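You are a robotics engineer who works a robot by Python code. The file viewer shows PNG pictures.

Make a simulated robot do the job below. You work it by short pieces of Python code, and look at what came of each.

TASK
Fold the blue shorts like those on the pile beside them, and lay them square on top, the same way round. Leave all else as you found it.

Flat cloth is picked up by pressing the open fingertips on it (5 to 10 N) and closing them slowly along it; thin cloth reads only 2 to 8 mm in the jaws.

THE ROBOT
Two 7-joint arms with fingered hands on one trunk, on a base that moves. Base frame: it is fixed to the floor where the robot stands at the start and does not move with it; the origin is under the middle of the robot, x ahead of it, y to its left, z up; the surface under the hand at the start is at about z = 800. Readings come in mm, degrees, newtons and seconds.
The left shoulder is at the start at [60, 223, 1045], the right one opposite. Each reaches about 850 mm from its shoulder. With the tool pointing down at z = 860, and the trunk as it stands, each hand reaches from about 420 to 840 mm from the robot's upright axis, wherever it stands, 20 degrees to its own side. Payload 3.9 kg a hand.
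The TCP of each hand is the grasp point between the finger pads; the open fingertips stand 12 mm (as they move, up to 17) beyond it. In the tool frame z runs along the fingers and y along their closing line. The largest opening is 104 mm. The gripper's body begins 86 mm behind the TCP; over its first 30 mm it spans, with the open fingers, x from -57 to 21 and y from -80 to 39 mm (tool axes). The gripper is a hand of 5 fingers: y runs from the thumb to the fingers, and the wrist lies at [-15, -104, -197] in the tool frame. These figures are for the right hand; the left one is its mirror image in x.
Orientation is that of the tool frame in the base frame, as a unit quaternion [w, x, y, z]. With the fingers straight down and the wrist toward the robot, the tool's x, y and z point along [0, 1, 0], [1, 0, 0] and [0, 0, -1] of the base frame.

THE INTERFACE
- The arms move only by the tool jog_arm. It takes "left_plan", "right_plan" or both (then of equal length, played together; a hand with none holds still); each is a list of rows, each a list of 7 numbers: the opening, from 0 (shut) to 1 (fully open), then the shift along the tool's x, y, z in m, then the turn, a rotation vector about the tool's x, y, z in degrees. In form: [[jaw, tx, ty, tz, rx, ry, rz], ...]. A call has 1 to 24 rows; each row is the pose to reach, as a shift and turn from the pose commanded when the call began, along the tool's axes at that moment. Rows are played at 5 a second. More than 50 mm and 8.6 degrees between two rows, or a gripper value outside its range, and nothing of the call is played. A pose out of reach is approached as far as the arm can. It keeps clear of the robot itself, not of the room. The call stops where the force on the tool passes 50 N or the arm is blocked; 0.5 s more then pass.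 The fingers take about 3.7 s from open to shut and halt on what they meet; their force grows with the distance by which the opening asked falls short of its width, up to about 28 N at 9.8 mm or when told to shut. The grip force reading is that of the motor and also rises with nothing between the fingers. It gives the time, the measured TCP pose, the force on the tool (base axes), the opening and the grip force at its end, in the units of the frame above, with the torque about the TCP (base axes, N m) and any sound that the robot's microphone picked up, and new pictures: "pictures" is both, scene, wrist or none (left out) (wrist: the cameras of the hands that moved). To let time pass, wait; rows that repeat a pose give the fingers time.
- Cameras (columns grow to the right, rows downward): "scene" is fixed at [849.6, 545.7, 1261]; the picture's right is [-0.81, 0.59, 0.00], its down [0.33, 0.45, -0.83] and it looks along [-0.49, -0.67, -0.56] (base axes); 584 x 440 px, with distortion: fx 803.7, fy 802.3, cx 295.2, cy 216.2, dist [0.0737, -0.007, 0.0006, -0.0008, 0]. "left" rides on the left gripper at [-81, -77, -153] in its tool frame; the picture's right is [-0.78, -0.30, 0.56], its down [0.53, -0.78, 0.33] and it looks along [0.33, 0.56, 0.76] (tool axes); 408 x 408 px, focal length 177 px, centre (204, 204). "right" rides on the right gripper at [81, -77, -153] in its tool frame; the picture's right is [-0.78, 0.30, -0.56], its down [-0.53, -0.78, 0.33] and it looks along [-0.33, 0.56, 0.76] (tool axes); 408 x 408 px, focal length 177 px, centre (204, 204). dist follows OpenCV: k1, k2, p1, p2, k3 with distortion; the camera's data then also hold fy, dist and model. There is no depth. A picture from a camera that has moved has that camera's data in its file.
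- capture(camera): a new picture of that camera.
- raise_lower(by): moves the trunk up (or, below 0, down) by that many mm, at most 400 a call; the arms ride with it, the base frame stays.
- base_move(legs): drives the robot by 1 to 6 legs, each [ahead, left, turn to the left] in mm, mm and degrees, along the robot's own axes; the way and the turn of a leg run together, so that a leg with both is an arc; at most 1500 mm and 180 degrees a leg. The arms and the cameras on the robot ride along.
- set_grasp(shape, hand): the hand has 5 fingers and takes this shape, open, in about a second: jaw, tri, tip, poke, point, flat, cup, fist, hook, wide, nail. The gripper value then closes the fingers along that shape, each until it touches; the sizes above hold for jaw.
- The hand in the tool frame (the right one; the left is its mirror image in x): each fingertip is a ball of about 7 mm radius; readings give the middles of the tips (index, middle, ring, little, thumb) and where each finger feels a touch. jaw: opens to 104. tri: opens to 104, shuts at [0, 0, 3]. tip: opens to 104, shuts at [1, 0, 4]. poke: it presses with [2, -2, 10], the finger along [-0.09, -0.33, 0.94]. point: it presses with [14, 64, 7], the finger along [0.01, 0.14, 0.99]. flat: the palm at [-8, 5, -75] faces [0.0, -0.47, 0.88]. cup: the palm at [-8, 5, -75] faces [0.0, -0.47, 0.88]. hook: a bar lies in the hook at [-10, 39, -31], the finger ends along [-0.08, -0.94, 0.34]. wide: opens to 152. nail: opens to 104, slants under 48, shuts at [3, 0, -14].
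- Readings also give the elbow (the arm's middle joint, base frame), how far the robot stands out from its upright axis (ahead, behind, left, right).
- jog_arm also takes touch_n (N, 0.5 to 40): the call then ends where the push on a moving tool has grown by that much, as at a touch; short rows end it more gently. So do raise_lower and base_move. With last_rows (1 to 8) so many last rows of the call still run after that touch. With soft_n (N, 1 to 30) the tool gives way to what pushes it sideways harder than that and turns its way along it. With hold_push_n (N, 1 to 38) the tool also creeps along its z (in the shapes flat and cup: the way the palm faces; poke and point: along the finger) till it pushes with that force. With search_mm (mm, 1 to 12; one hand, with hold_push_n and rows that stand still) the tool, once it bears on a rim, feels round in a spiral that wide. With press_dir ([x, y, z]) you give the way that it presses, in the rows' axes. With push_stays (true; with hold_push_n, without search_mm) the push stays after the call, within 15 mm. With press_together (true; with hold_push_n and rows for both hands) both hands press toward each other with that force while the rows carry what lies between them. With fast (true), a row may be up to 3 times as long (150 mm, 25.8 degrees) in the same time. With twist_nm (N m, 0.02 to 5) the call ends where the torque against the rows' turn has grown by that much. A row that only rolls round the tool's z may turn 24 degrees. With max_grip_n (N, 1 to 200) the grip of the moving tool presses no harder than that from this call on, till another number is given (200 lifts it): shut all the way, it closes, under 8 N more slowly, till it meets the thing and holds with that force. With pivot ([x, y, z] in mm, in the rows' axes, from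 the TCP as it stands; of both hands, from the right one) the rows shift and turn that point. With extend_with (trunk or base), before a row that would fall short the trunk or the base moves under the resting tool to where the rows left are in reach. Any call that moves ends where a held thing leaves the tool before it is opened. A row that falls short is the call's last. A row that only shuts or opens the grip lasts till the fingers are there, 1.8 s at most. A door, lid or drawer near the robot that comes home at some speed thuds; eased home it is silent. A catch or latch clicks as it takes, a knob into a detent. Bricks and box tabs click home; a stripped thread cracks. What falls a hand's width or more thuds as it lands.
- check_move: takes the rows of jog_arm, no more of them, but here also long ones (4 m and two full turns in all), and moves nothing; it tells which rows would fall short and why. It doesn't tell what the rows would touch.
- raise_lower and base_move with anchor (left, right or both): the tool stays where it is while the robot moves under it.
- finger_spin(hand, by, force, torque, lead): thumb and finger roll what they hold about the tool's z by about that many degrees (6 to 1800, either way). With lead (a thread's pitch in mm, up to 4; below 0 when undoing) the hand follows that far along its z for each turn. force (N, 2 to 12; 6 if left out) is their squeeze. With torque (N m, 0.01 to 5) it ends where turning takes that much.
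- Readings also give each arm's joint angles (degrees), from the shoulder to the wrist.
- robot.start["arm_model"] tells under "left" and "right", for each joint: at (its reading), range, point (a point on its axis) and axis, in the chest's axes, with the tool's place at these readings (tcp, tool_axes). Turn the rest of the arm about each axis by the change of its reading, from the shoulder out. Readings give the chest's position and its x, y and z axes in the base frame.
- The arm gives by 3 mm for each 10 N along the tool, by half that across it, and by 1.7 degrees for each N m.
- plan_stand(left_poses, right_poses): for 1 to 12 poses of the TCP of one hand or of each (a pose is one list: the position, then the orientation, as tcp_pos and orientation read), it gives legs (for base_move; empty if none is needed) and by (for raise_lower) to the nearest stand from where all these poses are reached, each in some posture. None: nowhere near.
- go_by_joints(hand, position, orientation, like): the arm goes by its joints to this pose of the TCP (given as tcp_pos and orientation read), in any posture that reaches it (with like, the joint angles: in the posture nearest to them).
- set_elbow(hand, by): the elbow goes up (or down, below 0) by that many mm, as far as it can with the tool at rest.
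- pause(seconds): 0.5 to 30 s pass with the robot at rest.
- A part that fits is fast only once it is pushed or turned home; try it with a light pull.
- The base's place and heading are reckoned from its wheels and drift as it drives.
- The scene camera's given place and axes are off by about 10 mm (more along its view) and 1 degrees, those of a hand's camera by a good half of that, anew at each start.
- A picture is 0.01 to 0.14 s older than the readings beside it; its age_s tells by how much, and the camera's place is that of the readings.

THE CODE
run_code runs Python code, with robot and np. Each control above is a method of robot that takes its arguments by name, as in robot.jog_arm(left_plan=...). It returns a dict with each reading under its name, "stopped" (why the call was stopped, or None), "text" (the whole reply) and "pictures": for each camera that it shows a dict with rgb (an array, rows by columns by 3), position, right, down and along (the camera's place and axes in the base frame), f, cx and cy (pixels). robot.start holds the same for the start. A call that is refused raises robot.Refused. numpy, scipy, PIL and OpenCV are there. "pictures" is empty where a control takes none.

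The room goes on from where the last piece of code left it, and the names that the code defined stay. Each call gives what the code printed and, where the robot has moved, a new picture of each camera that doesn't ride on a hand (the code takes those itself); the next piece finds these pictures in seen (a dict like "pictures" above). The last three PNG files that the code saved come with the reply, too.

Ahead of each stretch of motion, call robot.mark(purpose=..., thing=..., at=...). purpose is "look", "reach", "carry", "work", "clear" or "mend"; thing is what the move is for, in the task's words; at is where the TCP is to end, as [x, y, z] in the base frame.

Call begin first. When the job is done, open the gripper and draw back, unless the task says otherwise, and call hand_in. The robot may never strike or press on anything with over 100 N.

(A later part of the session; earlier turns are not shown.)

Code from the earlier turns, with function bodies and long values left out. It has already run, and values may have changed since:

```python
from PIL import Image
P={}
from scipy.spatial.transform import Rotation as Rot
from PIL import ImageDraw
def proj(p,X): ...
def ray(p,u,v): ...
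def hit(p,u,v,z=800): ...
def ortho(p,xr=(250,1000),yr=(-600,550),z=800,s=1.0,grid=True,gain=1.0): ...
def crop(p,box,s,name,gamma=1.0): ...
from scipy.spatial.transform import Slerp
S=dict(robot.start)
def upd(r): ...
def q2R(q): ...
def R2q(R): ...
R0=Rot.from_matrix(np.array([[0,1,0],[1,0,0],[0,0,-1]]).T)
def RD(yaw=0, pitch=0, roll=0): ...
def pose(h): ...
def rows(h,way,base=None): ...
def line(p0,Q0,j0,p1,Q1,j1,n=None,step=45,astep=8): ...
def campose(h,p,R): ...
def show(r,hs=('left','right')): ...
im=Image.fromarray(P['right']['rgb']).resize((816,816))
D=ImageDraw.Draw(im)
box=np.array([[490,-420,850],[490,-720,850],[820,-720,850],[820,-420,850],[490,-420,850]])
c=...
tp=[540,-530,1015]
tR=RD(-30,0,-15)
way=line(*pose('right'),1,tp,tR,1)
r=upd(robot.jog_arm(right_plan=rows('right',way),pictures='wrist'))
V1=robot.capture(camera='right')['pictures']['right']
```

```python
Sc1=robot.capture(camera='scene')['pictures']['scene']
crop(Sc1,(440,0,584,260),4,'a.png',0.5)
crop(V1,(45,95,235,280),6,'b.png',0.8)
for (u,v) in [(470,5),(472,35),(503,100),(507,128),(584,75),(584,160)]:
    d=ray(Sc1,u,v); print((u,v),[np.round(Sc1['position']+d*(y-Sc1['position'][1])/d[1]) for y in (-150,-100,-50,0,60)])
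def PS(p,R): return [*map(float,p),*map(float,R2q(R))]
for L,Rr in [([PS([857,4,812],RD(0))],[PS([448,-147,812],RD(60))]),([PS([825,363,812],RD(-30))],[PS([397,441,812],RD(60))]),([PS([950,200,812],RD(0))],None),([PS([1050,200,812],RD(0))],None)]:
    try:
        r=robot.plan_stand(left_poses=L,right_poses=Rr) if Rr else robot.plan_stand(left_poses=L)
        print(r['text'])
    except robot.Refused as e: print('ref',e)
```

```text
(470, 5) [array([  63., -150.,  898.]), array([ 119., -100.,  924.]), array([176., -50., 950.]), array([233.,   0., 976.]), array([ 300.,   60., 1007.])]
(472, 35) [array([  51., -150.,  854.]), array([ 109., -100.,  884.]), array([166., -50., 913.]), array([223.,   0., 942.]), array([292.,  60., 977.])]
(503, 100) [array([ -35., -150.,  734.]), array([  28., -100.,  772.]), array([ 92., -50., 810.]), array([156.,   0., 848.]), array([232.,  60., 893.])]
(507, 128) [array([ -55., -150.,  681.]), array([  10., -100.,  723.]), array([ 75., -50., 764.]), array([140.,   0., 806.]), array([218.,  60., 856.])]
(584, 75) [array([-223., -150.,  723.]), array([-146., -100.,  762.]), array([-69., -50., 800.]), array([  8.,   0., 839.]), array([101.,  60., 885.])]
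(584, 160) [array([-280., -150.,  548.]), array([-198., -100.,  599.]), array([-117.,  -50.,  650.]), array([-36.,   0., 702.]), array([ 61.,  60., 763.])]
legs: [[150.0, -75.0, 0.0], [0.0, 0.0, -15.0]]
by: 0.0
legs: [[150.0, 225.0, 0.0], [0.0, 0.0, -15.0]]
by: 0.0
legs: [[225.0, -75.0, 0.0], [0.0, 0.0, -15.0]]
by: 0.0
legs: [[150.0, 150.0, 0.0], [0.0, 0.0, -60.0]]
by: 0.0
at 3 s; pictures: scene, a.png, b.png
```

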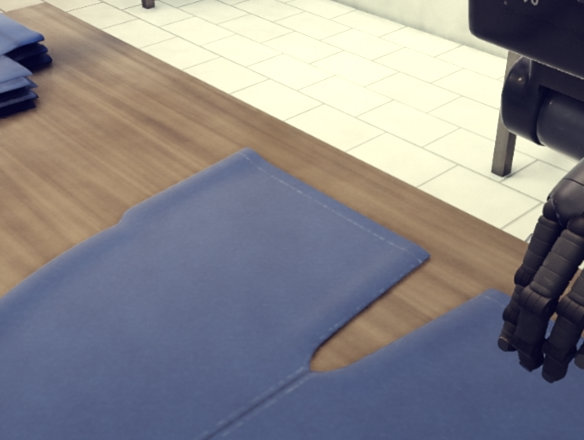

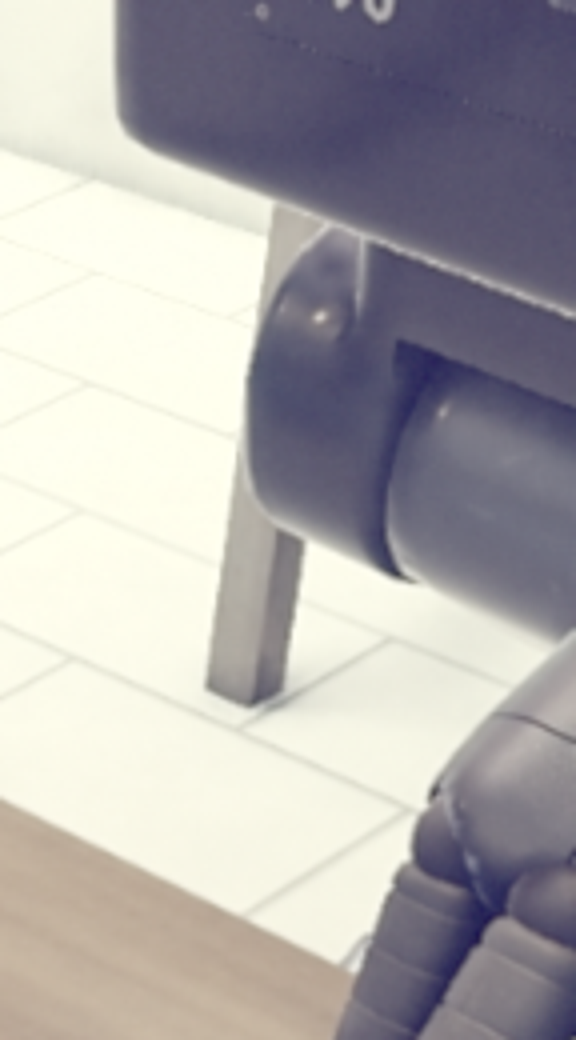

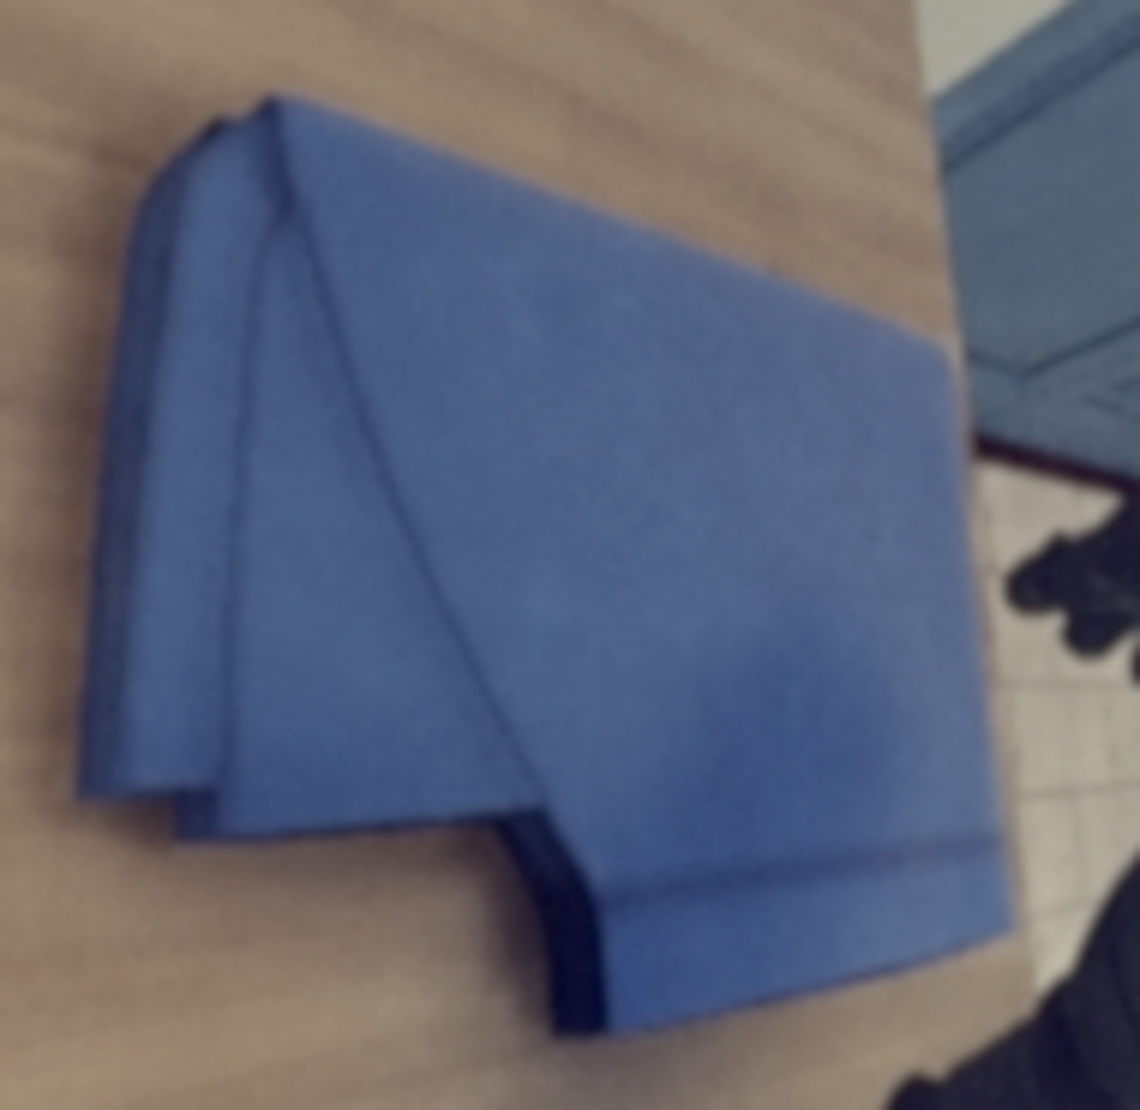

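```python
from scipy.optimize import least_squares
AM=robot.start['arm_model']
def rotm(a,t):
    K=np.array([[0,-a[2],a[1]],[a[2],0,-a[0]],[-a[1],a[0],0]]); return np.eye(3)+np.sin(t)*K+(1-np.cos(t))*K@K
MD={h:dict(at=np.array(AM[h]['at']),pt=np.array(AM[h]['point']),ax=np.array([np.array(a)/np.linalg.norm(a) for a in AM[h]['axis']]),tcp=np.array(AM[h]['tcp']),T=Rot.from_matrix(np.array(AM[h]['tool_axes']).T).as_matrix(),rg=np.array(AM[h]['range'])) for h in AM}
def fk(h,q):
    m=MD[h]; R=np.eye(3); t=np.zeros(3); pts=[]; axs=[]
    for i in range(7):
        pts.append(R@m['pt'][i]+t); axs.append(R@m['ax'][i])
        Ri=rotm(m['ax'][i],np.radians(q[i]-m['at'][i])); t=t+R@(m['pt'][i]-Ri@m['pt'][i]); R=R@Ri
    return R@m['tcp']+t,R@m['T'],np.array(pts),np.array(axs)
CH0=np.array([23.7,2.5,1051.3]); CA0=np.array(robot.start['chest axes']).T
def chest(b,dz=0):
    Rz=Rot.from_euler('z',b[2],degrees=True).as_matrix(); return Rz@CH0+np.array([b[0],b[1],dz]),Rz@CA0
def ik(h,p,R,b,q0,dz=0,w=0.02):
    c,A=chest(b,dz); pc=A.T@(np.array(p,float)-c); Rc=A.T@R.as_matrix(); rg=MD[h]['rg']
    mid=rg.mean(1); hw=(rg[:,1]-rg[:,0])/2
    def f(q):
        t,T,_,_=fk(h,q); return np.r_[t-pc,Rot.from_matrix(T@Rc.T).as_rotvec()*300,w*(q-q0),2*((q-mid)/hw)**6]
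    s=least_squares(f,np.clip(q0,rg[:,0]+3,rg[:,1]-3),bounds=(rg[:,0]+2,rg[:,1]-2),max_nfev=60)
    t,T,pts,_=fk(h,s.x); return s.x,np.linalg.norm(s.fun[:6]),pts@A.T+c
qL=np.array(S['left_joint angles']); qR=np.array(S['right_joint angles'])
c,A=np.array(S['chest position']),np.array(S['chest axes']).T
print(A@fk('right',qR)[0]+c)
def rep(h,p,R,b,q0,dz=0):
    q,e,pts=ik(h,p,R,b,q0,dz); Rz=Rot.from_euler('z',-b[2],degrees=True)
    print(h,'b',b,'rel',np.round(Rz.apply(np.array(p)-[b[0],b[1],0])),'err %.0f'%e,np.round(q),'elb',np.round(pts[3]),'wr',np.round(pts[5])); return q
for b in [(150,-150,-10),(150,-100,-15),(150,-50,-25)]:
    for y in (-50,-70): rep('left',[845,5,812],RD(y),b,qL)
    for y in (60,90): rep('right',[450,-150,812],RD(y),b,np.array(robot.start['right_joint angles']))
for b in [(100,450,-30),(100,400,-30),(80,520,-40)]:
    for y in (-60,-80): rep('left',[815,365,815],RD(y,20),b,qL)
    for y in (45,70): rep('right',[400,440,815],RD(y,-20),b,np.array(robot.start['right_joint angles']))
```

```text
[ 537.04747253 -532.13655405 1015.74111669]
left b (150, -150, -10) rel [658. 273. 812.] err 0 [ 67.  33. -29.  69.  63. -80. -27.] elb [519. 185. 906.] wr [ 789.   95. 1009.]
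left b (150, -150, -10) rel [658. 273. 812.] err 0 [ 72.  29. -28.  55.  71. -87. -52.] elb [537. 163. 926.] wr [ 823.  108. 1009.]
right b (150, -150, -10) rel [295.  52. 812.] err 0 [  84.   24.  -84.  136. -125.   71. -138.] elb [ 442. -546.  963.] wr [ 411. -248. 1009.]
right b (150, -150, -10) rel [295.  52. 812.] err 0 [ 142.    3. -138.  126. -135.   -6. -119.] elb [ 420. -428. 1254.] wr [ 465. -254. 1009.]
left b (150, -100, -15) rel [644. 281. 812.] err 0 [ 64.  36. -28.  75.  61. -79. -19.] elb [536. 219. 899.] wr [ 789.   95. 1009.]
left b (150, -100, -15) rel [644. 281. 812.] err 0 [ 68.  33. -27.  63.  70. -85. -45.] elb [551. 200. 913.] wr [ 823.  108. 1009.]
right b (150, -100, -15) rel [303.  29. 812.] err 0 [  87.   31.  -86.  136. -119.   64. -147.] elb [ 387. -549.  980.] wr [ 411. -248. 1009.]
right b (150, -100, -15) rel [303.  29. 812.] err 0 [ 143.    5. -143.  126. -143.  -12. -118.] elb [ 388. -409. 1258.] wr [ 465. -254. 1009.]
left b (150, -50, -25) rel [607. 344. 812.] err 0 [ 56.  46. -24.  85.  62. -78. -10.] elb [561. 258. 894.] wr [ 789.   95. 1009.]
left b (150, -50, -25) rel [607. 344. 812.] err 0 [ 60.  43. -22.  75.  72. -84. -36.] elb [573. 240. 901.] wr [ 823.  108. 1009.]
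right b (150, -50, -25) rel [314.  36. 812.] err 0 [  94.   30.  -92.  130. -108.   54. -161.] elb [ 313. -535. 1016.] wr [ 411. -248. 1009.]
right b (150, -50, -25) rel [314.  36. 812.] err 0 [ 143.    1. -144.  119. -150.  -23. -117.] elb [ 341. -376. 1258.] wr [ 465. -254. 1009.]
left b (100, 450, -30) rel [662. 284. 815.] err 0 [ 50.  38. -18.  84.  63. -59. -20.] elb [523. 692. 858.] wr [745. 516. 965.]
left b (100, 450, -30) rel [662. 284. 815.] err 0 [ 57.  32. -12.  67.  77. -74. -51.] elb [540. 651. 869.] wr [801. 531. 965.]
right b (100, 450, -30) rel [265. 141. 815.] err 0 [  92.   -5.  -86.  111. -107.   85. -140.] elb [345. 110. 998.] wr [ 389.  408. 1036.]
right b (100, 450, -30) rel [265. 141. 815.] err 0 [  94.   -5.  -87.  108.  -99.   78. -167.] elb [ 346.  109. 1011.] wr [ 404.  406. 1036.]
left b (100, 400, -30) rel [637. 327. 815.] err 0 [ 45.  42. -12.  86.  68. -61. -25.] elb [510. 672. 855.] wr [745. 516. 965.]
left b (100, 400, -30) rel [637. 327. 815.] err 0 [ 54.  36.  -7.  69.  80. -78. -53.] elb [532. 631. 866.] wr [801. 531. 965.]
right b (100, 400, -30) rel [240. 185. 815.] err 0 [  92.  -14.  -87.  105. -108.   84. -137.] elb [ 360.  108. 1005.] wr [ 389.  408. 1036.]
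right b (100, 400, -30) rel [240. 185. 815.] err 0 [  94.  -14.  -88.  102. -100.   78. -164.] elb [ 361.  107. 1014.] wr [ 404.  406. 1036.]
left b (80, 520, -40) rel [663. 354. 815.] err 0 [ 48.  43. -16.  83.  61. -56. -15.] elb [539. 715. 866.] wr [745. 516. 965.]
left b (80, 520, -40) rel [663. 354. 815.] err 0 [ 55.  37.  -8.  66.  75. -71. -48.] elb [549. 672. 872.] wr [801. 531. 965.]
right b (80, 520, -40) rel [297. 144. 815.] err 0 [  93.   -4.  -86.  105. -103.   81. -157.] elb [ 259.  136. 1004.] wr [ 389.  408. 1036.]
right b (80, 520, -40) rel [297. 144. 815.] err 40 [ 112.   -6. -100.  109.  -90.   59. -170.] elb [ 263.  148. 1106.] wr [ 367.  423. 1032.]
at 3 s; pictures: none, as the robot has not moved
```

```python
for u,v in [(222,350),(245,620),(258,816),(540,0)]: print(np.round(hit(P['left'],u/2,v/2)))
for u,v in [(585,220),(655,785),(70,1224),(320,0)]: print(np.round(hit(V1,u/3,v/3)))
C0=np.array([572,160.]); A0=5.0
def UV(u,v,z,C=None,a=None):
    C=C0 if C is None else C; a=np.radians(A0 if a is None else a)
    return np.array([C[0]+u*np.cos(a)-v*np.sin(a),C[1]+u*np.sin(a)+v*np.cos(a),z])
qR0=np.array(robot.start['right_joint angles']); qRf=qR0+[0,0,0,0,180,-2*qR0[5],180]
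def segd(a,b,c,d):
    t=np.linspace(0,1,12)[:,None]; return np.linalg.norm((a+(b-a)*t)[:,None]-(c+(d-c)*t)[None],axis=2).min()
def both(b,pl,Rl,pr,Rr,ql,qr,dz=0):
    q1,e1,p1=ik('left',pl,Rl,b,ql,dz); q2,e2,p2=ik('right',pr,Rr,b,qr,dz)
    L=[p1[1],p1[3],p1[5],np.array(pl)]; Rr_=[p2[1],p2[3],p2[5],np.array(pr)]
    d=min(segd(L[i],L[i+1],Rr_[j],Rr_[j+1]) for i in range(3) for j in range(3))
    c,A=chest(b,dz); wc=A.T@(p2[5]-c); ec=A.T@(p2[3]-c)
    print(' L e%.0f'%e1,np.round(q1).astype(int),'ez%.0f'%p1[3][2],'| R e%.0f'%e2,np.round(q2).astype(int),'ez%.0f'%p2[3][2],'gap %.0f'%d,'Rwrist(chest)',np.round(wc).astype(int))
    return q1,q2
for name,qr in (('as is',qR0),('flip',qRf)):
  for b1,b2 in [((90,200,-45),(50,600,-50)),((90,280,-60),(50,680,-60)),((100,100,-30),(60,520,-40))]:
    print(name,b1,b2); ql=qL; q2=qr
    for b,t in [(b1,-1),(b1,-.5),(b1,0),(b2,0),(b2,.5),(b2,1)]:
        ql,q2=both(b,UV(265,180*t,815+165*(1-abs(t))),RD(-80,10+10*t),UV(-155,290*t,815+270*(1-abs(t))),RD(-70,10+10*t),ql,q2)
```

```text
[947. 672. 800.]
[481. 633. 800.]
[328. 624. 800.]
[1020.  -27.  800.]
[1114. -760.  800.]
[ 478. -823.  800.]
[ 352. -430.  800.]
[1085. -474.  800.]
as is (90, 200, -45) (50, 600, -50)
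 L e0 [ 74  36 -23  47  64 -79 -44] ez942 | R e0 [ 104   10 -100  104 -121   98  -62] ez1062 gap 346 Rwrist(chest) [368  35  26]
 L e0 [ 70  51 -20  64  77 -86 -39] ez955 | R e0 [137 -10 -98 103 -88  98 -47] ez1233 gap 238 Rwrist(chest) [222 136 127]
 L e0 [ 72  66 -20  67  93 -90 -40] ez996 | R e22 [168 -21 -88  85 -63 100 -57] ez1322 gap 193 Rwrist(chest) [ 78 208 233]
 L e47 [107  19 -53   7  85 -62 -47] ez1095 | R e0 [ 142    7 -109   80  -94   84  -92] ez1260 gap 340 Rwrist(chest) [382  20 282]
 L e0 [ 91  35 -49  30  91 -62 -47] ez1016 | R e0 [ 138   -7 -109  103 -100   91  -55] ez1238 gap 247 Rwrist(chest) [278 109 113]
 L e0 [ 67  53 -40  55 101 -53 -49] ez943 | R e40 [ 107  -21 -105  105 -122  113  -38] ez1074 gap 168 Rwrist(chest) [198 158 -39]
as is (90, 280, -60) (50, 680, -60)
 L e0 [ 65  49 -17  53  65 -78 -37] ez935 | R e0 [  96    0  -91   84 -131   91  -85] ez1022 gap 374 Rwrist(chest) [414  95  34]
 L e0 [ 53  65  -7  70  80 -82 -32] ez957 | R e0 [ 128  -12  -94   95 -102   96  -65] ez1190 gap 254 Rwrist(chest) [246 159 132]
 L e0 [ 36  75  17  75  91 -89 -34] ez985 | R e13 [168 -21 -89  85 -68  91 -68] ez1322 gap 198 Rwrist(chest) [ 80 208 231]
 L e58 [107  25 -56   7  85 -58 -44] ez1094 | R e0 [ 135   -3 -108   58  -94   76 -109] ez1227 gap 357 Rwrist(chest) [440  58 292]
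 L e0 [ 94  38 -51  21  92 -60 -49] ez1031 | R e0 [ 131   -7 -107   93 -110   85  -69] ez1204 gap 267 Rwrist(chest) [322 122 121]
 L e0 [ 66  59 -43  55 104 -47 -46] ez956 | R e12 [  99  -21 -104  100 -137  113  -54] ez1036 gap 178 Rwrist(chest) [213 174 -47]
as is (100, 100, -30) (60, 520, -40)
 L e0 [ 79  25 -26  41  64 -82 -52] ez952 | R e0 [ 114   11 -109  118 -106  100  -34] ez1117 gap 300 Rwrist(chest) [307  15  15]
 L e0 [ 78  40 -26  56  78 -89 -48] ez966 | R e0 [143 -14 -99 105 -73 100 -31] ez1258 gap 202 Rwrist(chest) [190 144 122]
 L e0 [ 86  53 -32  56  93 -94 -50] ez1011 | R e52 [168 -21 -88  83 -56 106 -45] ez1322 gap 170 Rwrist(chest) [ 76 210 242]
 L e35 [108  13 -59   7  93 -65 -50] ez1097 | R e0 [ 149   14 -109   97  -89   93  -77] ez1284 gap 321 Rwrist(chest) [321  -3 271]
 L e0 [ 91  33 -55  37  97 -62 -47] ez1012 | R e0 [ 144   -9 -108  109  -88   95  -42] ez1263 gap 222 Rwrist(chest) [234 107 105]
 L e0 [ 71  49 -47  56 106 -55 -54] ez946 | R e69 [ 111  -21 -105  108 -109  113  -26] ez1096 gap 158 Rwrist(chest) [186 151 -27]
flip (90, 200, -45) (50, 600, -50)
 L e0 [ 74  36 -23  47  64 -79 -44] ez942 | R e0 [102  11 -98 104  58 -99 118] ez1056 gap 346 Rwrist(chest) [368  35  26]
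 L e0 [ 70  51 -20  64  77 -86 -39] ez955 | R e0 [136 -10 -98 103  92 -98 133] ez1232 gap 238 Rwrist(chest) [222 136 127]
 L e0 [ 72  66 -20  67  93 -90 -40] ez996 | R e22 [ 168  -21  -88   85  117 -100  123] ez1322 gap 193 Rwrist(chest) [ 78 208 233]
 L e47 [107  19 -53   7  85 -62 -47] ez1095 | R e0 [ 142    7 -109   80   86  -85   88] ez1260 gap 340 Rwrist(chest) [382  20 282]
 L e0 [ 91  35 -49  30  91 -62 -47] ez1016 | R e0 [ 137   -6 -108  103   80  -91  125] ez1237 gap 247 Rwrist(chest) [278 108 113]
 L e0 [ 67  53 -40  55 101 -53 -49] ez943 | R e40 [ 107  -21 -105  105   58 -113  142] ez1074 gap 168 Rwrist(chest) [198 158 -39]
flip (90, 280, -60) (50, 680, -60)
 L e0 [ 65  49 -17  53  65 -78 -37] ez935 | R e0 [ 92   0 -87  84  45 -94  92] ez1002 gap 374 Rwrist(chest) [413  95  34]
 L e0 [ 53  65  -7  70  80 -82 -32] ez957 | R e0 [127 -12 -93  95  77 -98 115] ez1185 gap 254 Rwrist(chest) [246 159 132]
 L e0 [ 36  75  17  75  91 -89 -34] ez985 | R e13 [168 -21 -89  85 112 -91 112] ez1322 gap 198 Rwrist(chest) [ 80 208 231]
 L e58 [107  25 -56   7  85 -58 -44] ez1094 | R e0 [ 135   -3 -107   58   85  -76   71] ez1227 gap 357 Rwrist(chest) [440  58 292]
 L e0 [ 94  38 -51  21  92 -60 -49] ez1031 | R e0 [ 130   -7 -106   93   69  -86  111] ez1201 gap 267 Rwrist(chest) [322 122 121]
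 L e0 [ 66  59 -43  55 104 -47 -46] ez956 | R e12 [  99  -21 -104  100   43 -113  126] ez1036 gap 178 Rwrist(chest) [213 174 -47]
flip (100, 100, -30) (60, 520, -40)
 L e0 [ 79  25 -26  41  64 -82 -52] ez952 | R e0 [ 113   11 -108  118   73 -101  146] ez1111 gap 300 Rwrist(chest) [307  15  15]
 L e0 [ 78  40 -26  56  78 -89 -48] ez966 | R e0 [ 144  -14 -100  105  107  -99  149] ez1260 gap 202 Rwrist(chest) [190 144 122]
 L e0 [ 86  53 -32  56  93 -94 -50] ez1011 | R e52 [ 168  -21  -88   83  124 -106  135] ez1322 gap 170 Rwrist(chest) [ 76 210 242]
 L e35 [108  13 -59   7  93 -65 -50] ez1097 | R e0 [ 149   14 -109   97   91  -93  103] ez1284 gap 321 Rwrist(chest) [321  -3 271]
 L e0 [ 91  33 -55  37  97 -62 -47] ez1012 | R e0 [ 144   -9 -108  109   92  -95  138] ez1264 gap 222 Rwrist(chest) [234 107 105]
 L e0 [ 71  49 -47  56 106 -55 -54] ez946 | R e69 [ 111  -21 -105  108   71 -113  154] ez1096 gap 158 Rwrist(chest) [186 151 -27]
at 3 s; pictures: none, as the robot has not moved
```

```python
for x,y in [(1000,-100),(1100,-100),(1200,-100),(1300,-100),(1000,300),(1000,-600)]:
    try:
        r=robot.plan_stand(left_poses=[PS([x,y+200,900],RD(0))],right_poses=[PS([x,y-200,900],RD(0))]); print(x,y,r['text'].replace('\n',' '))
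    except robot.Refused as e: print('ref',e)
def both(b,pl,Rl,pr,Rr,ql,qr,dz=0):
    q1,e1,p1=ik('left',pl,Rl,b,ql,dz); q2,e2,p2=ik('right',pr,Rr,b,qr,dz)
    L=[p1[1],p1[3],p1[5],np.array(pl)]; Rr_=[p2[1],p2[3],p2[5],np.array(pr)]
    d=min(segd(L[i],L[i+1],Rr_[j],Rr_[j+1]) for i in range(3) for j in range(3))
    c,A=chest(b,dz); wc=A.T@(p1[5]-c)
    print(' L e%.0f'%e1,np.round(q1).astype(int),'ez%.0f'%p1[3][2],'| R e%.0f'%e2,np.round(q2).astype(int),'ez%.0f'%p2[3][2],'gap %.0f'%d,'Lwrist(chest)',np.round(wc).astype(int))
    return q1,q2
for b1,b2 in [((160,-280,35),(130,150,15)),((160,-220,30),(140,200,10)),((150,-300,45),(120,120,20))]:
    print(b1,b2); ql=qL; q2=qR0
    for b,t in [(b1,-1),(b1,-.7),(b1,-.4),(b2,.3),(b2,.6),(b2,1)]:
        ql,q2=both(b,UV(-150,290*t,815+250*(1-abs(t))),RD(-62-12*t,10+10*t),UV(265,180*t,815+160*(1-abs(t))),RD(72,-5-5*t),ql,q2)
```

```text
1000 -100 legs: [[375.0, -225.0, 0.0]] by: 200.0
1100 -100 legs: None by: None
1200 -100 legs: None by: None
1300 -100 legs: None by: None
1000 300 legs: None by: None
1000 -600 legs: [[750.0, -1050.0, 0.0], [0.0, 0.0, 15.0]] by: 100.0
(160, -280, 35) (130, 150, 15)
 L e0 [ 60  18 -58 128  62 -87   6] ez850 | R e52 [ 106   30 -108   68  -90   38 -170] ez1067 gap 343 Lwrist(chest) [299  51  14]
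 L e0 [ 70  32 -48 126  86 -85  -6] ez913 | R e60 [ 107   22 -102   60  -90   46 -170] ez1077 gap 345 Lwrist(chest) [336 136  91]
 L e0 [ 79  42 -42 114 107 -87 -21] ez969 | R e75 [ 109   14  -98   50  -90   52 -170] ez1090 gap 335 Lwrist(chest) [374 220 168]
 L e0 [ 85  34 -44 138  92 -77  21] ez985 | R e109 [ 115   27 -101   79  -90   54 -170] ez1117 gap 314 Lwrist(chest) [241 151 152]
 L e0 [ 58  58 -34 140 101 -66 -12] ez936 | R e100 [ 111   19 -105   72  -90   50 -170] ez1102 gap 355 Lwrist(chest) [279 246  75]
 L e0 [ 12  62  -2 124 114 -73 -58] ez890 | R e99 [ 106    7 -108   61  -90   45 -170] ez1072 gap 393 Lwrist(chest) [331 370 -29]
(160, -220, 30) (140, 200, 10)
 L e0 [ 62  14 -64 131  55 -89  18] ez851 | R e57 [ 108   31 -111   73  -90   37 -170] ez1076 gap 314 Lwrist(chest) [264  27   8]
 L e0 [ 71  29 -51 133  80 -84   9] ez915 | R e62 [ 108   24 -103   66  -90   45 -170] ez1082 gap 341 Lwrist(chest) [293 116  83]
 L e0 [ 78  42 -40 125 103 -85  -8] ez966 | R e73 [ 109   15  -98   57  -90   52 -170] ez1093 gap 333 Lwrist(chest) [324 204 159]
 L e0 [ 88  29 -47 142  84 -80  35] ez999 | R e118 [ 116   27 -103   82  -90   52 -170] ez1123 gap 288 Lwrist(chest) [209 128 147]
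 L e26 [ 69  58 -46 142  98 -60  -2] ez963 | R e106 [ 113   19 -106   76  -90   48 -170] ez1108 gap 346 Lwrist(chest) [269 224  78]
 L e0 [ 55  91 -64 135 131 -39 -70] ez1042 | R e100 [ 107    8 -110   66  -90   44 -170] ez1080 gap 390 Lwrist(chest) [279 351 -38]
(150, -300, 45) (120, 120, 20)
 L e0 [ 62  10 -60 117  65 -86  -5] ez854 | R e44 [ 107   42 -110   71  -90   39 -170] ez1069 gap 337 Lwrist(chest) [325   1  18]
 L e0 [ 74  21 -52 113  87 -86 -16] ez917 | R e51 [ 108   34 -103   63  -90   47 -170] ez1077 gap 355 Lwrist(chest) [375  76  98]
 L e0 [ 85  29 -49 101 106 -89 -30] ez981 | R e65 [ 109   25  -99   53  -90   53 -170] ez1091 gap 345 Lwrist(chest) [427 150 177]
 L e0 [ 84  35 -45 132  96 -75  10] ez982 | R e104 [ 114   30 -101   77  -90   55 -170] ez1114 gap 321 Lwrist(chest) [273 150 158]
 L e0 [ 61  54 -37 132 105 -69 -21] ez931 | R e97 [ 111   21 -104   70  -90   50 -170] ez1099 gap 360 Lwrist(chest) [318 242  82]
 L e0 [ 33  65 -24 115 119 -72 -64] ez916 | R e97 [ 105   10 -108   59  -90   46 -170] ez1069 gap 395 Lwrist(chest) [381 364 -20]
at 3 s; pictures: scene
```

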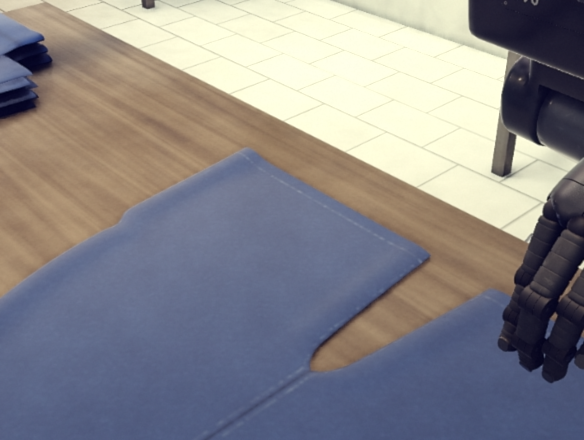

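```python
robot.mark(purpose='reach',thing='the blue shorts, right side edge',at=[445,-110,900])
r=upd(robot.raise_lower(by=80)); show(r); print(r['chest axes'],r['stands out'])
V2=robot.capture(camera='right')['pictures']['right']; L2=robot.capture(camera='left')['pictures']['left']
ortho(L2,(300,1000),(-250,600),z=802,s=1.4,gain=1.3).save('a.png')
ortho(V2,(350,950),(-850,-250),z=838,s=1.8,gain=1.3).save('b.png')
```

```text
stopped None t 4.7
left [469.7, 318.3, 1000.9] [0.001, 0.706, 0.708, -0.001] F [0.0, 0.0, -0.1] w 103.8 g 0.1 J [50.7, 56.1, -19.6, 118.6, 56.9, -98.9, 34.9] elb [181.0, 491.0, 1015.0]
right [539.4, -530.8, 1093.4] [0.065, 0.86, 0.494, -0.111] F [0.1, 0.1, -0.1] w 103.8 g 0.0 J [97.1, 61.6, -64.1, 78.7, -130.2, 97.2, -149.7] elb [203.0, -503.0, 1148.0]
base [-1.1, -2.0, -0.1] chest [-6.8, -0.5, 1133.5] [-250.0, 141.0]
[[0.9971, 0.0, -0.0758], [0.0, 1.0, 0.0004], [0.0758, -0.0004, 0.9971]] [610.0, 390.0, 570.0, 600.0]
at 5 s; pictures: scene, a.png, b.png
```

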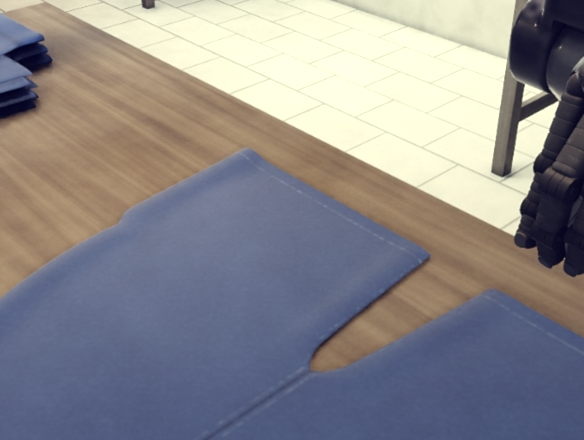

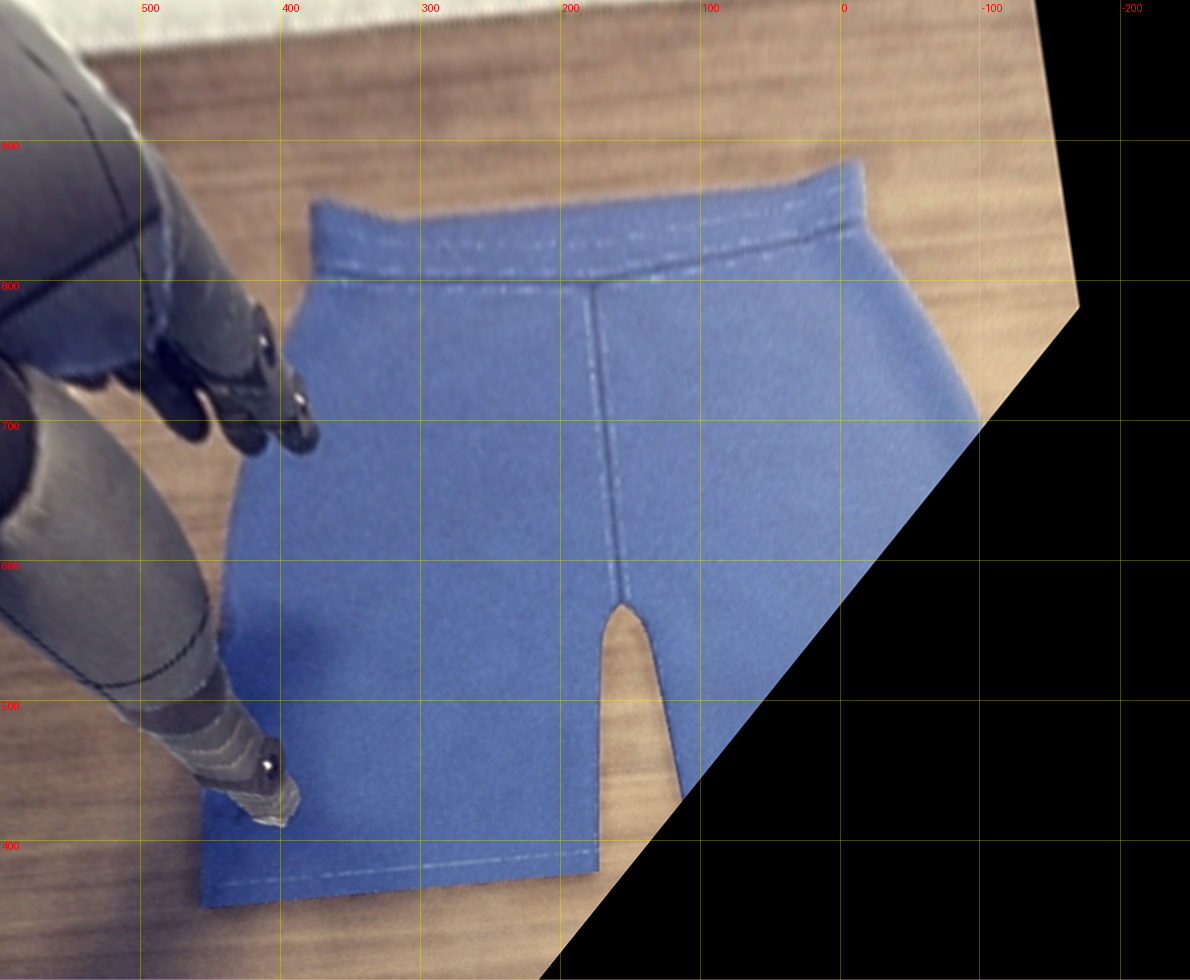

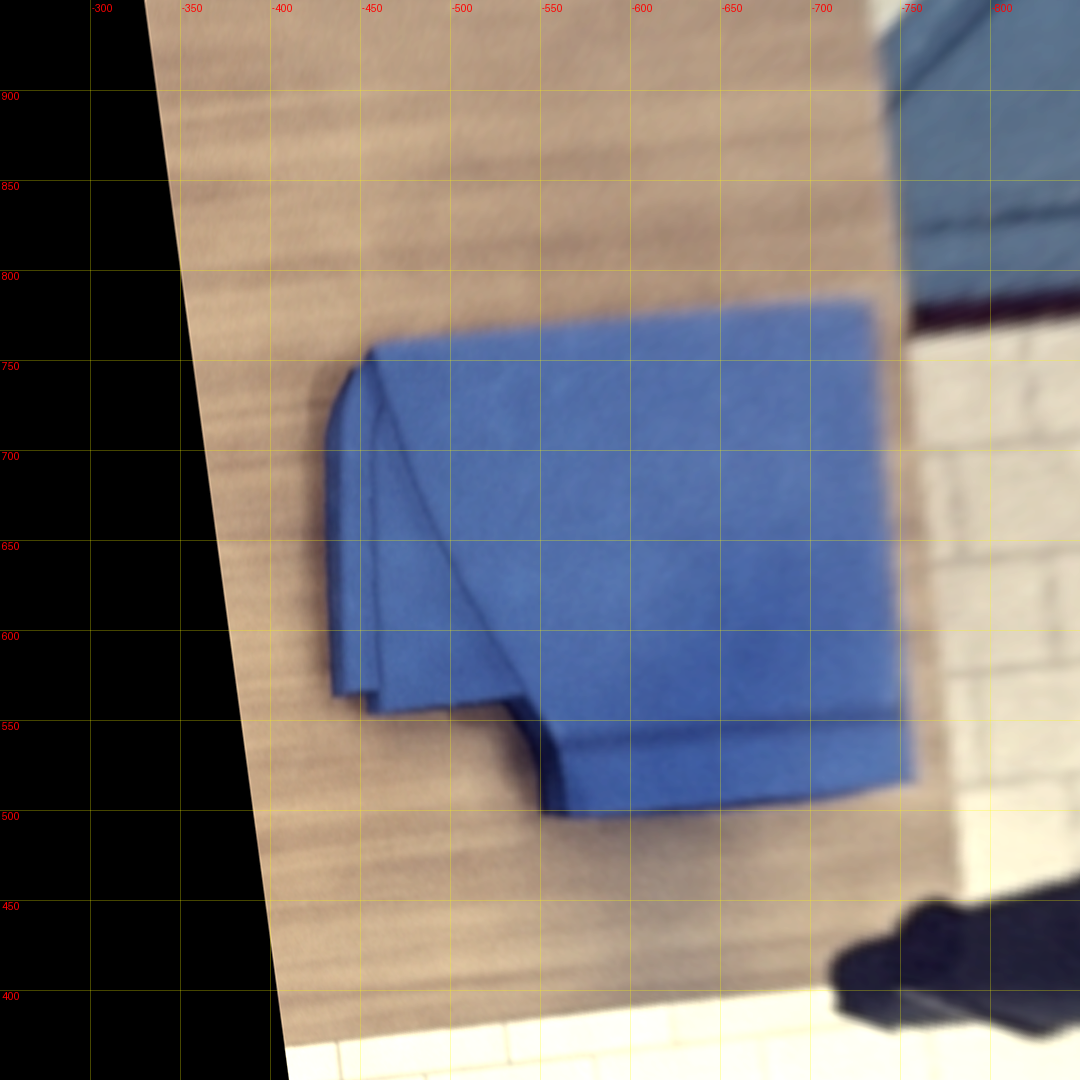

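```python
CH0=np.array([-5.7,1.5,1133.5]); CA0=np.array(S['chest axes']).T
def tri(obs):
    A=np.zeros((3,3));b=np.zeros(3)
    for p,uv in obs:
        d=ray(p,*uv); M=np.eye(3)-np.outer(d,d); A+=M; b+=M@p['position']
    return np.linalg.solve(A,b)
for a,b in [((775,-722),(784,-735)),((517,-742),(516,-758)),((752,-456),(759,-457)),((499,-558),(496,-565)),((553,-457),(554,-461)),((562,-433),(563,-435))]:
    print(np.round(tri([(V1,proj(V1,[*a,850])[0]),(V2,proj(V2,[*b,838])[0])])))
def ride(b,ang,Q):
    Rz=Rot.from_euler('z',ang,degrees=True); p=Rz.apply([b[0]-Q[0],b[1]-Q[1],0]); return (p[0]+Q[0],p[1]+Q[1],b[2]+ang)
qL=np.array(S['left_joint angles'])
for b1,b2 in [((190,-230,32),(170,40,18)),((170,-260,35),(150,20,22)),((200,-180,25),(180,100,12))]:
    print(b1,b2); ql=qL; q2=qRf
    for b,t in [(b1,-1),(b1,-.7),(b1,-.4),(b2,.4),(b2,.7),(b2,1)]:
        ql,q2=both(b,UV(-150,245*t,815+250*(1-abs(t))),RD(-72-10*t,12+12*t),UV(260,140*t,815+140*(1-abs(t))),RD(80,-5-5*t),ql,q2)
```

```text
[ 781. -731.  842.]
[ 516. -764.  832.]
[ 750. -455.  853.]
[ 497. -567.  835.]
[ 556. -466.  812.]
[ 563. -435.  836.]
(190, -230, 32) (170, 40, 18)
 L e0 [ 42  25 -59 124  61 -79 -17] ez897 | R e0 [ 74   9 -51  29  73 -59 -41] ez1031 gap 313 Lwrist(chest) [322  80 -97]
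 L e0 [ 50  37 -48 125  83 -80 -25] ez950 | R e5 [ 85  -3 -50   8  74 -59 -47] ez1091 gap 307 Lwrist(chest) [357 156 -26]
 L e0 [ 58  46 -41 118 104 -84 -36] ez1003 | R e25 [ 89  -6 -54   7  74 -60 -41] ez1114 gap 314 Lwrist(chest) [393 231  44]
 L e0 [ 43  59 -31 132 110 -69 -35] ez1003 | R e9 [ 90  -9 -56   8  78 -69 -51] ez1118 gap 320 Lwrist(chest) [327 273  15]
 L e0 [ 22  65 -22 119 119 -71 -65] ez998 | R e30 [ 86 -12 -61   7  80 -63 -49] ez1098 gap 381 Lwrist(chest) [359 353 -68]
 L e0 [ 15  62 -21  99 123 -82 -89] ez977 | R e55 [ 83 -16 -66   7  81 -57 -46] ez1078 gap 419 Lwrist(chest) [ 392  431 -152]
(170, -260, 35) (150, 20, 22)
 L e0 [ 44  23 -56 117  66 -80 -25] ez901 | R e8 [ 82   3 -59   8  87 -55 -53] ez1069 gap 295 Lwrist(chest) [359  77 -94]
 L e0 [ 53  33 -48 116  86 -82 -32] ez954 | R e24 [ 86   0 -61   7  85 -56 -46] ez1092 gap 309 Lwrist(chest) [398 151 -23]
 L e0 [ 63  41 -44 108 105 -87 -43] ez1010 | R e44 [ 90  -4 -63   7  83 -57 -41] ez1113 gap 316 Lwrist(chest) [438 224  47]
 L e0 [ 50  53 -37 123 111 -74 -40] ez998 | R e19 [ 90  -5 -64   7  86 -67 -50] ez1118 gap 323 Lwrist(chest) [371 261  18]
 L e0 [ 36  58 -32 110 118 -77 -67] ez984 | R e40 [ 87  -9 -68   7  87 -61 -48] ez1098 gap 383 Lwrist(chest) [409 339 -64]
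 L e0 [ 32  56 -34  89 122 -86 -90] ez970 | R e65 [ 84 -12 -73   7  88 -55 -45] ez1078 gap 417 Lwrist(chest) [ 447  415 -147]
(200, -180, 25) (180, 100, 12)
 L e0 [ 40  26 -63 131  52 -79  -4] ez891 | R e0 [ 73   8 -52  36  73 -61 -41] ez1022 gap 301 Lwrist(chest) [ 280   76 -100]
 L e0 [ 47  39 -50 135  76 -78 -11] ez947 | R e0 [ 82  -2 -54  20  75 -62 -44] ez1072 gap 305 Lwrist(chest) [305 156 -30]
 L e0 [ 52  51 -36 131 101 -79 -24] ez1000 | R e15 [ 89 -10 -56   8  77 -62 -44] ez1114 gap 302 Lwrist(chest) [332 236  39]
 L e5 [ 41  59 -31 142 100 -64 -20] ez997 | R e0 [ 88  -7 -59  15  80 -72 -51] ez1107 gap 308 Lwrist(chest) [280 249  11]
 L e0 [  5  67 -10 133 112 -62 -56] ez1000 | R e17 [ 86 -14 -62   8  82 -66 -53] ez1098 gap 365 Lwrist(chest) [298 331 -73]
 L e0 [ -8  62  -2 114 119 -73 -83] ez974 | R e39 [ 83 -17 -68   7  83 -60 -50] ez1078 gap 418 Lwrist(chest) [ 322  411 -157]
at 5 s; pictures: none, as the robot has not moved
```

```python
uN,uF=-150,250; LN,LF=245,140
Q=UV(uF+LF*(uF-uN)/(LN-LF),0,0); phi=np.degrees(np.arctan2(LN-LF,uF-uN)); print(Q,phi)
for b1,f in [((215,-190,35),.45),((215,-150,32),.45),((210,-160,40),.45)]:
    b2=ride(b1,-2*phi*f,Q); print(b1,np.round(b2)); ql=qL; q2=qRf
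    for b,t in [(b1,-1),(b1,-.7),(b1,-f),(b2,f),(b2,.7),(b2,1)]:
        hh=min(1,(1-abs(t))/(1-f))
        ql,q2=both(b,UV(uN,LN*t,815+170*hh),RD(-72-13*t,12+12*t),UV(uF,LF*t,815+95*hh),RD(80-5*t,-2-2*t),ql,q2)
```

```text
[1352.35251351  228.27199849    0.        ] 14.708303899682749
(215, -190, 35) [149.  82.  22.]
 L e0 [ 42  21 -66 128  54 -80  -7] ez889 | R e0 [ 66  27 -54  60  75 -62 -30] ez997 gap 334 Lwrist(chest) [ 277   46 -101]
 L e0 [ 53  32 -53 131  80 -81 -13] ez952 | R e0 [ 73  22 -55  56  73 -66 -25] ez1028 gap 342 Lwrist(chest) [316 120 -12]
 L e0 [ 63  40 -44 126 101 -83 -22] ez1007 | R e0 [ 79  16 -56  49  73 -68 -23] ez1059 gap 353 Lwrist(chest) [349 181  62]
 L e0 [ 54  45 -38 127 106 -74 -30] ez988 | R e0 [ 82  11 -55  38  77 -72 -37] ez1074 gap 343 Lwrist(chest) [355 217  35]
 L e0 [ 38  52 -34 118 112 -75 -56] ez968 | R e0 [ 82   3 -57  25  77 -65 -41] ez1072 gap 380 Lwrist(chest) [389 281 -48]
 L e0 [ 30  53 -34  98 118 -82 -83] ez953 | R e14 [ 82  -8 -58   8  80 -56 -48] ez1073 gap 413 Lwrist(chest) [ 432  356 -149]
(215, -150, 32) [159. 120.  19.]
 L e0 [ 42  17 -70 129  47 -81   1] ez884 | R e0 [ 64  29 -53  63  76 -63 -32] ez994 gap 316 Lwrist(chest) [ 253   26 -102]
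 L e0 [ 54  29 -57 135  73 -80  -4] ez948 | R e0 [ 71  24 -55  60  74 -67 -26] ez1022 gap 327 Lwrist(chest) [288 102 -14]
 L e0 [ 62  38 -45 132  97 -81 -13] ez1003 | R e0 [ 78  18 -56  55  73 -70 -23] ez1051 gap 339 Lwrist(chest) [318 165  60]
 L e0 [ 53  44 -39 133 100 -72 -21] ez982 | R e0 [ 80  15 -56  46  78 -73 -36] ez1064 gap 333 Lwrist(chest) [322 202  33]
 L e0 [ 34  54 -33 126 108 -70 -49] ez965 | R e0 [ 79   8 -58  38  77 -67 -37] ez1054 gap 385 Lwrist(chest) [353 267 -51]
 L e0 [ 21  55 -30 108 116 -76 -79] ez952 | R e1 [ 81  -7 -58  11  79 -59 -49] ez1067 gap 414 Lwrist(chest) [ 391  344 -152]
(210, -160, 40) [151. 112.  27.]
 L e0 [ 44  12 -71 123  52 -80  -6] ez887 | R e0 [ 61  40 -52  71  78 -61 -28] ez996 gap 319 Lwrist(chest) [ 265   -3 -101]
 L e0 [ 56  22 -59 128  77 -81 -11] ez949 | R e0 [ 68  35 -53  68  75 -66 -21] ez1020 gap 332 Lwrist(chest) [310  67 -12]
 L e0 [ 66  30 -50 124  98 -83 -20] ez1005 | R e0 [ 75  30 -55  64  74 -70 -18] ez1045 gap 345 Lwrist(chest) [348 124  62]
 L e0 [ 58  35 -45 125 102 -75 -26] ez980 | R e0 [ 77  27 -55  56  79 -73 -30] ez1054 gap 342 Lwrist(chest) [357 160  36]
 L e0 [ 45  44 -42 117 108 -75 -52] ez954 | R e0 [ 76  21 -57  50  76 -68 -30] ez1041 gap 402 Lwrist(chest) [397 221 -47]
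 L e0 [ 36  46 -41  99 114 -81 -80] ez940 | R e0 [ 75  12 -59  36  75 -61 -33] ez1032 gap 414 Lwrist(chest) [ 446  293 -148]
at 5 s; pictures: none, as the robot has not moved
```

```python
b1=(215,-150,37)
def tobase(p,R,b,bnow):
    T=Rot.from_euler('z',bnow[2]-b[2],degrees=True)
    return T.apply(np.array(p,float)-[b[0],b[1],0])+[bnow[0],bnow[1],0],T*R
bn=S['robot x, y, heading']
pr,Rr=tobase(UV(250,-140,945),RD(84),b1,bn)
q,e,_=ik('right',pr,Rr,bn,np.array([65,30,-54,65,76,-62,-30.])); print(pr,np.round(q),e)
q0=np.array(S['right_joint angles']); c,A=chest(bn)
for t in np.linspace(0,1,11):
    p,T,pts,_=fk('right',q0+(q-q0)*t); print(np.round(A@p+c),np.round(A@T[:,2],2))
qRlike=q
```

```text
[ 608.016618   -221.54094756  945.        ] [ 74.  39. -52.  75.  80. -74. -20.] 0.002837849395897866
[ 537. -533. 1094.] [-0.12 -0.22 -0.97]
[ 597. -415. 1090.] [ 0.1   0.24 -0.97]
[ 625. -302. 1134.] [ 0.17  0.72 -0.67]
[ 636. -235. 1214.] [ 0.18  0.98 -0.12]
[ 651. -230. 1294.] [0.22 0.86 0.47]
[ 681. -276. 1334.] [0.38 0.42 0.83]
[ 722. -335. 1309.] [ 0.62 -0.12  0.77]
[ 753. -369. 1222.] [ 0.81 -0.49  0.33]
[ 749. -355. 1104.] [ 0.78 -0.54 -0.3 ]
[ 699. -297. 1000.] [ 0.49 -0.32 -0.81]
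[ 608. -222.  945.] [ 0.  0. -1.]
at 5 s; pictures: none, as the robot has not moved
```

```python
robot.mark(purpose='reach',thing='the blue shorts, right waist corner',at=list(map(float,pr)))
try:
    r=upd(robot.go_by_joints(hand='right',position=list(map(float,pr)),orientation=list(map(float,R2q(Rr))),like=list(map(float,qRlike)))); show(r)
    V3=robot.capture(camera='right')['pictures']['right']
    crop(V3,(0,0,408,408),2,'a.png',0.8)
except robot.Refused as e: print('ref',e)
```

```text
stopped None t 11.0
left [469.3, 319.1, 1001.7] [0.002, 0.706, 0.708, -0.001] F [0.0, -0.1, -0.1] w 103.8 g 0.0 J [50.5, 56.2, -19.5, 118.7, 56.9, -98.8, 34.9] elb [180.0, 492.0, 1016.0]
right [607.9, -221.7, 945.0] [0.002, 0.367, 0.93, 0.0] F [-0.3, 0.2, 0.0] w 103.8 g 0.1 J [72.4, 39.4, -49.4, 76.0, 78.6, -75.1, -20.1] elb [280.0, -419.0, 1047.0]
base [-1.1, -2.0, -0.1] chest [-7.0, 0.5, 1134.8] [-250.0, 141.0]
at 11 s; pictures: scene, a.png
```

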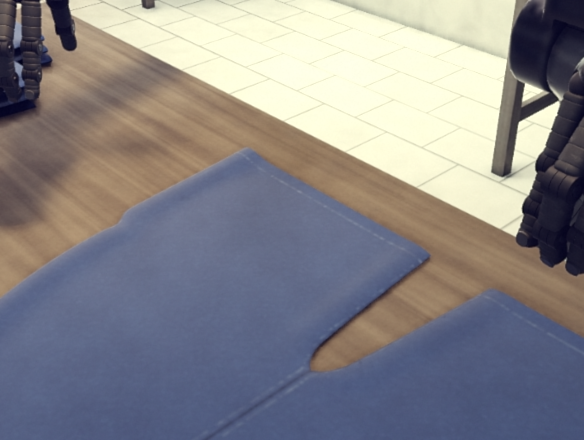

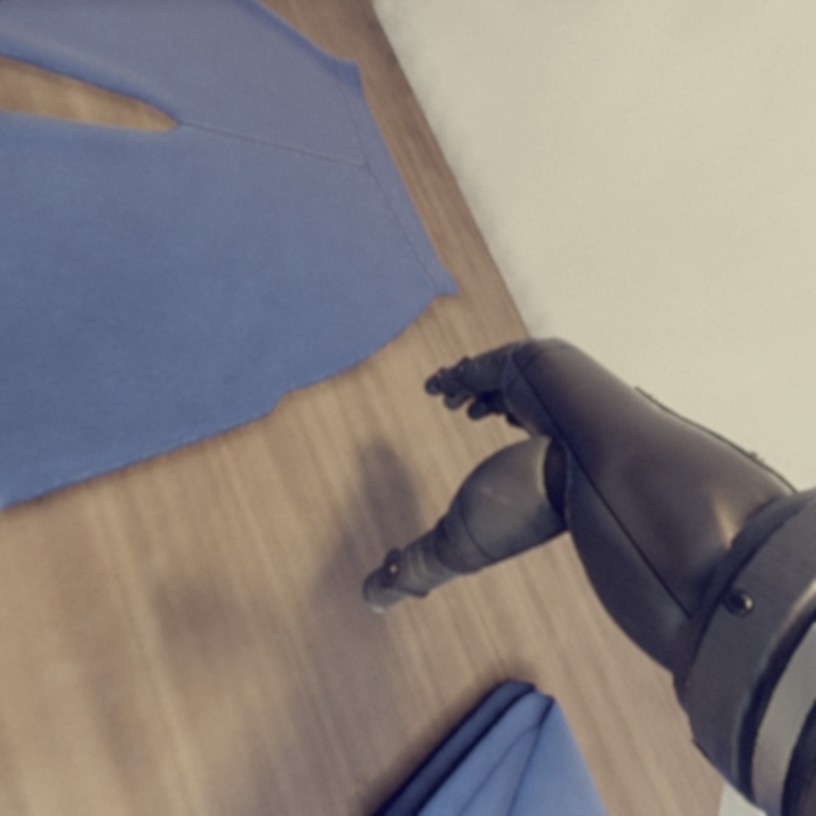

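```python
def leg(bt):
    b=S['robot x, y, heading']; th=np.radians(bt[2]-b[2])
    d=Rot.from_euler('z',-b[2],degrees=True).apply([bt[0]-b[0],bt[1]-b[1],0])[:2]
    V=np.eye(2) if abs(th)<1e-4 else np.array([[np.sin(th),-(1-np.cos(th))],[1-np.cos(th),np.sin(th)]])/th
    return [*map(float,np.linalg.solve(V,d)),float(np.degrees(th))]
print(leg(b1))
robot.mark(purpose='reach',thing='the blue shorts, right side edge',at=[833,42,945])
r=upd(robot.base_move(legs=[leg(b1)])); show(r); print(r['stands out'])
V4=robot.capture(camera='right')['pictures']['right']; L4=robot.capture(camera='left')['pictures']['left']; Sc4=robot.capture(camera='scene')['pictures']['scene']
ortho(L4,(250,1000),(-250,600),z=802,s=1.2,gain=1.3).save('a.png')
ortho(V4,(250,1000),(-250,600),z=802,s=1.2,gain=1.3).save('b.png')
```

```text
[160.9510149522054, -212.47603845555219, 37.1]
stopped None t 13.6
left [402.5, 391.0, 1001.5] [0.0, 0.448, 0.894, -0.002] F [0.2, -0.1, 0.1] w 103.8 g 0.1 J [50.8, 56.1, -19.8, 118.5, 56.9, -99.1, 34.8] elb [68.0, 357.0, 1017.0]
right [837.0, 39.8, 943.8] [-0.001, 0.056, 0.998, 0.0] F [-0.4, 0.3, -0.1] w 103.8 g 0.1 J [72.4, 39.2, -49.4, 75.6, 78.7, -75.2, -20.3] elb [691.0, -314.0, 1047.0]
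base [219.5, -145.4, 36.7] chest [210.7, -149.3, 1134.8] [-250.0, 141.0]
[690.0, 390.0, 570.0, 500.0]
at 14 s; pictures: scene, a.png, b.png
```

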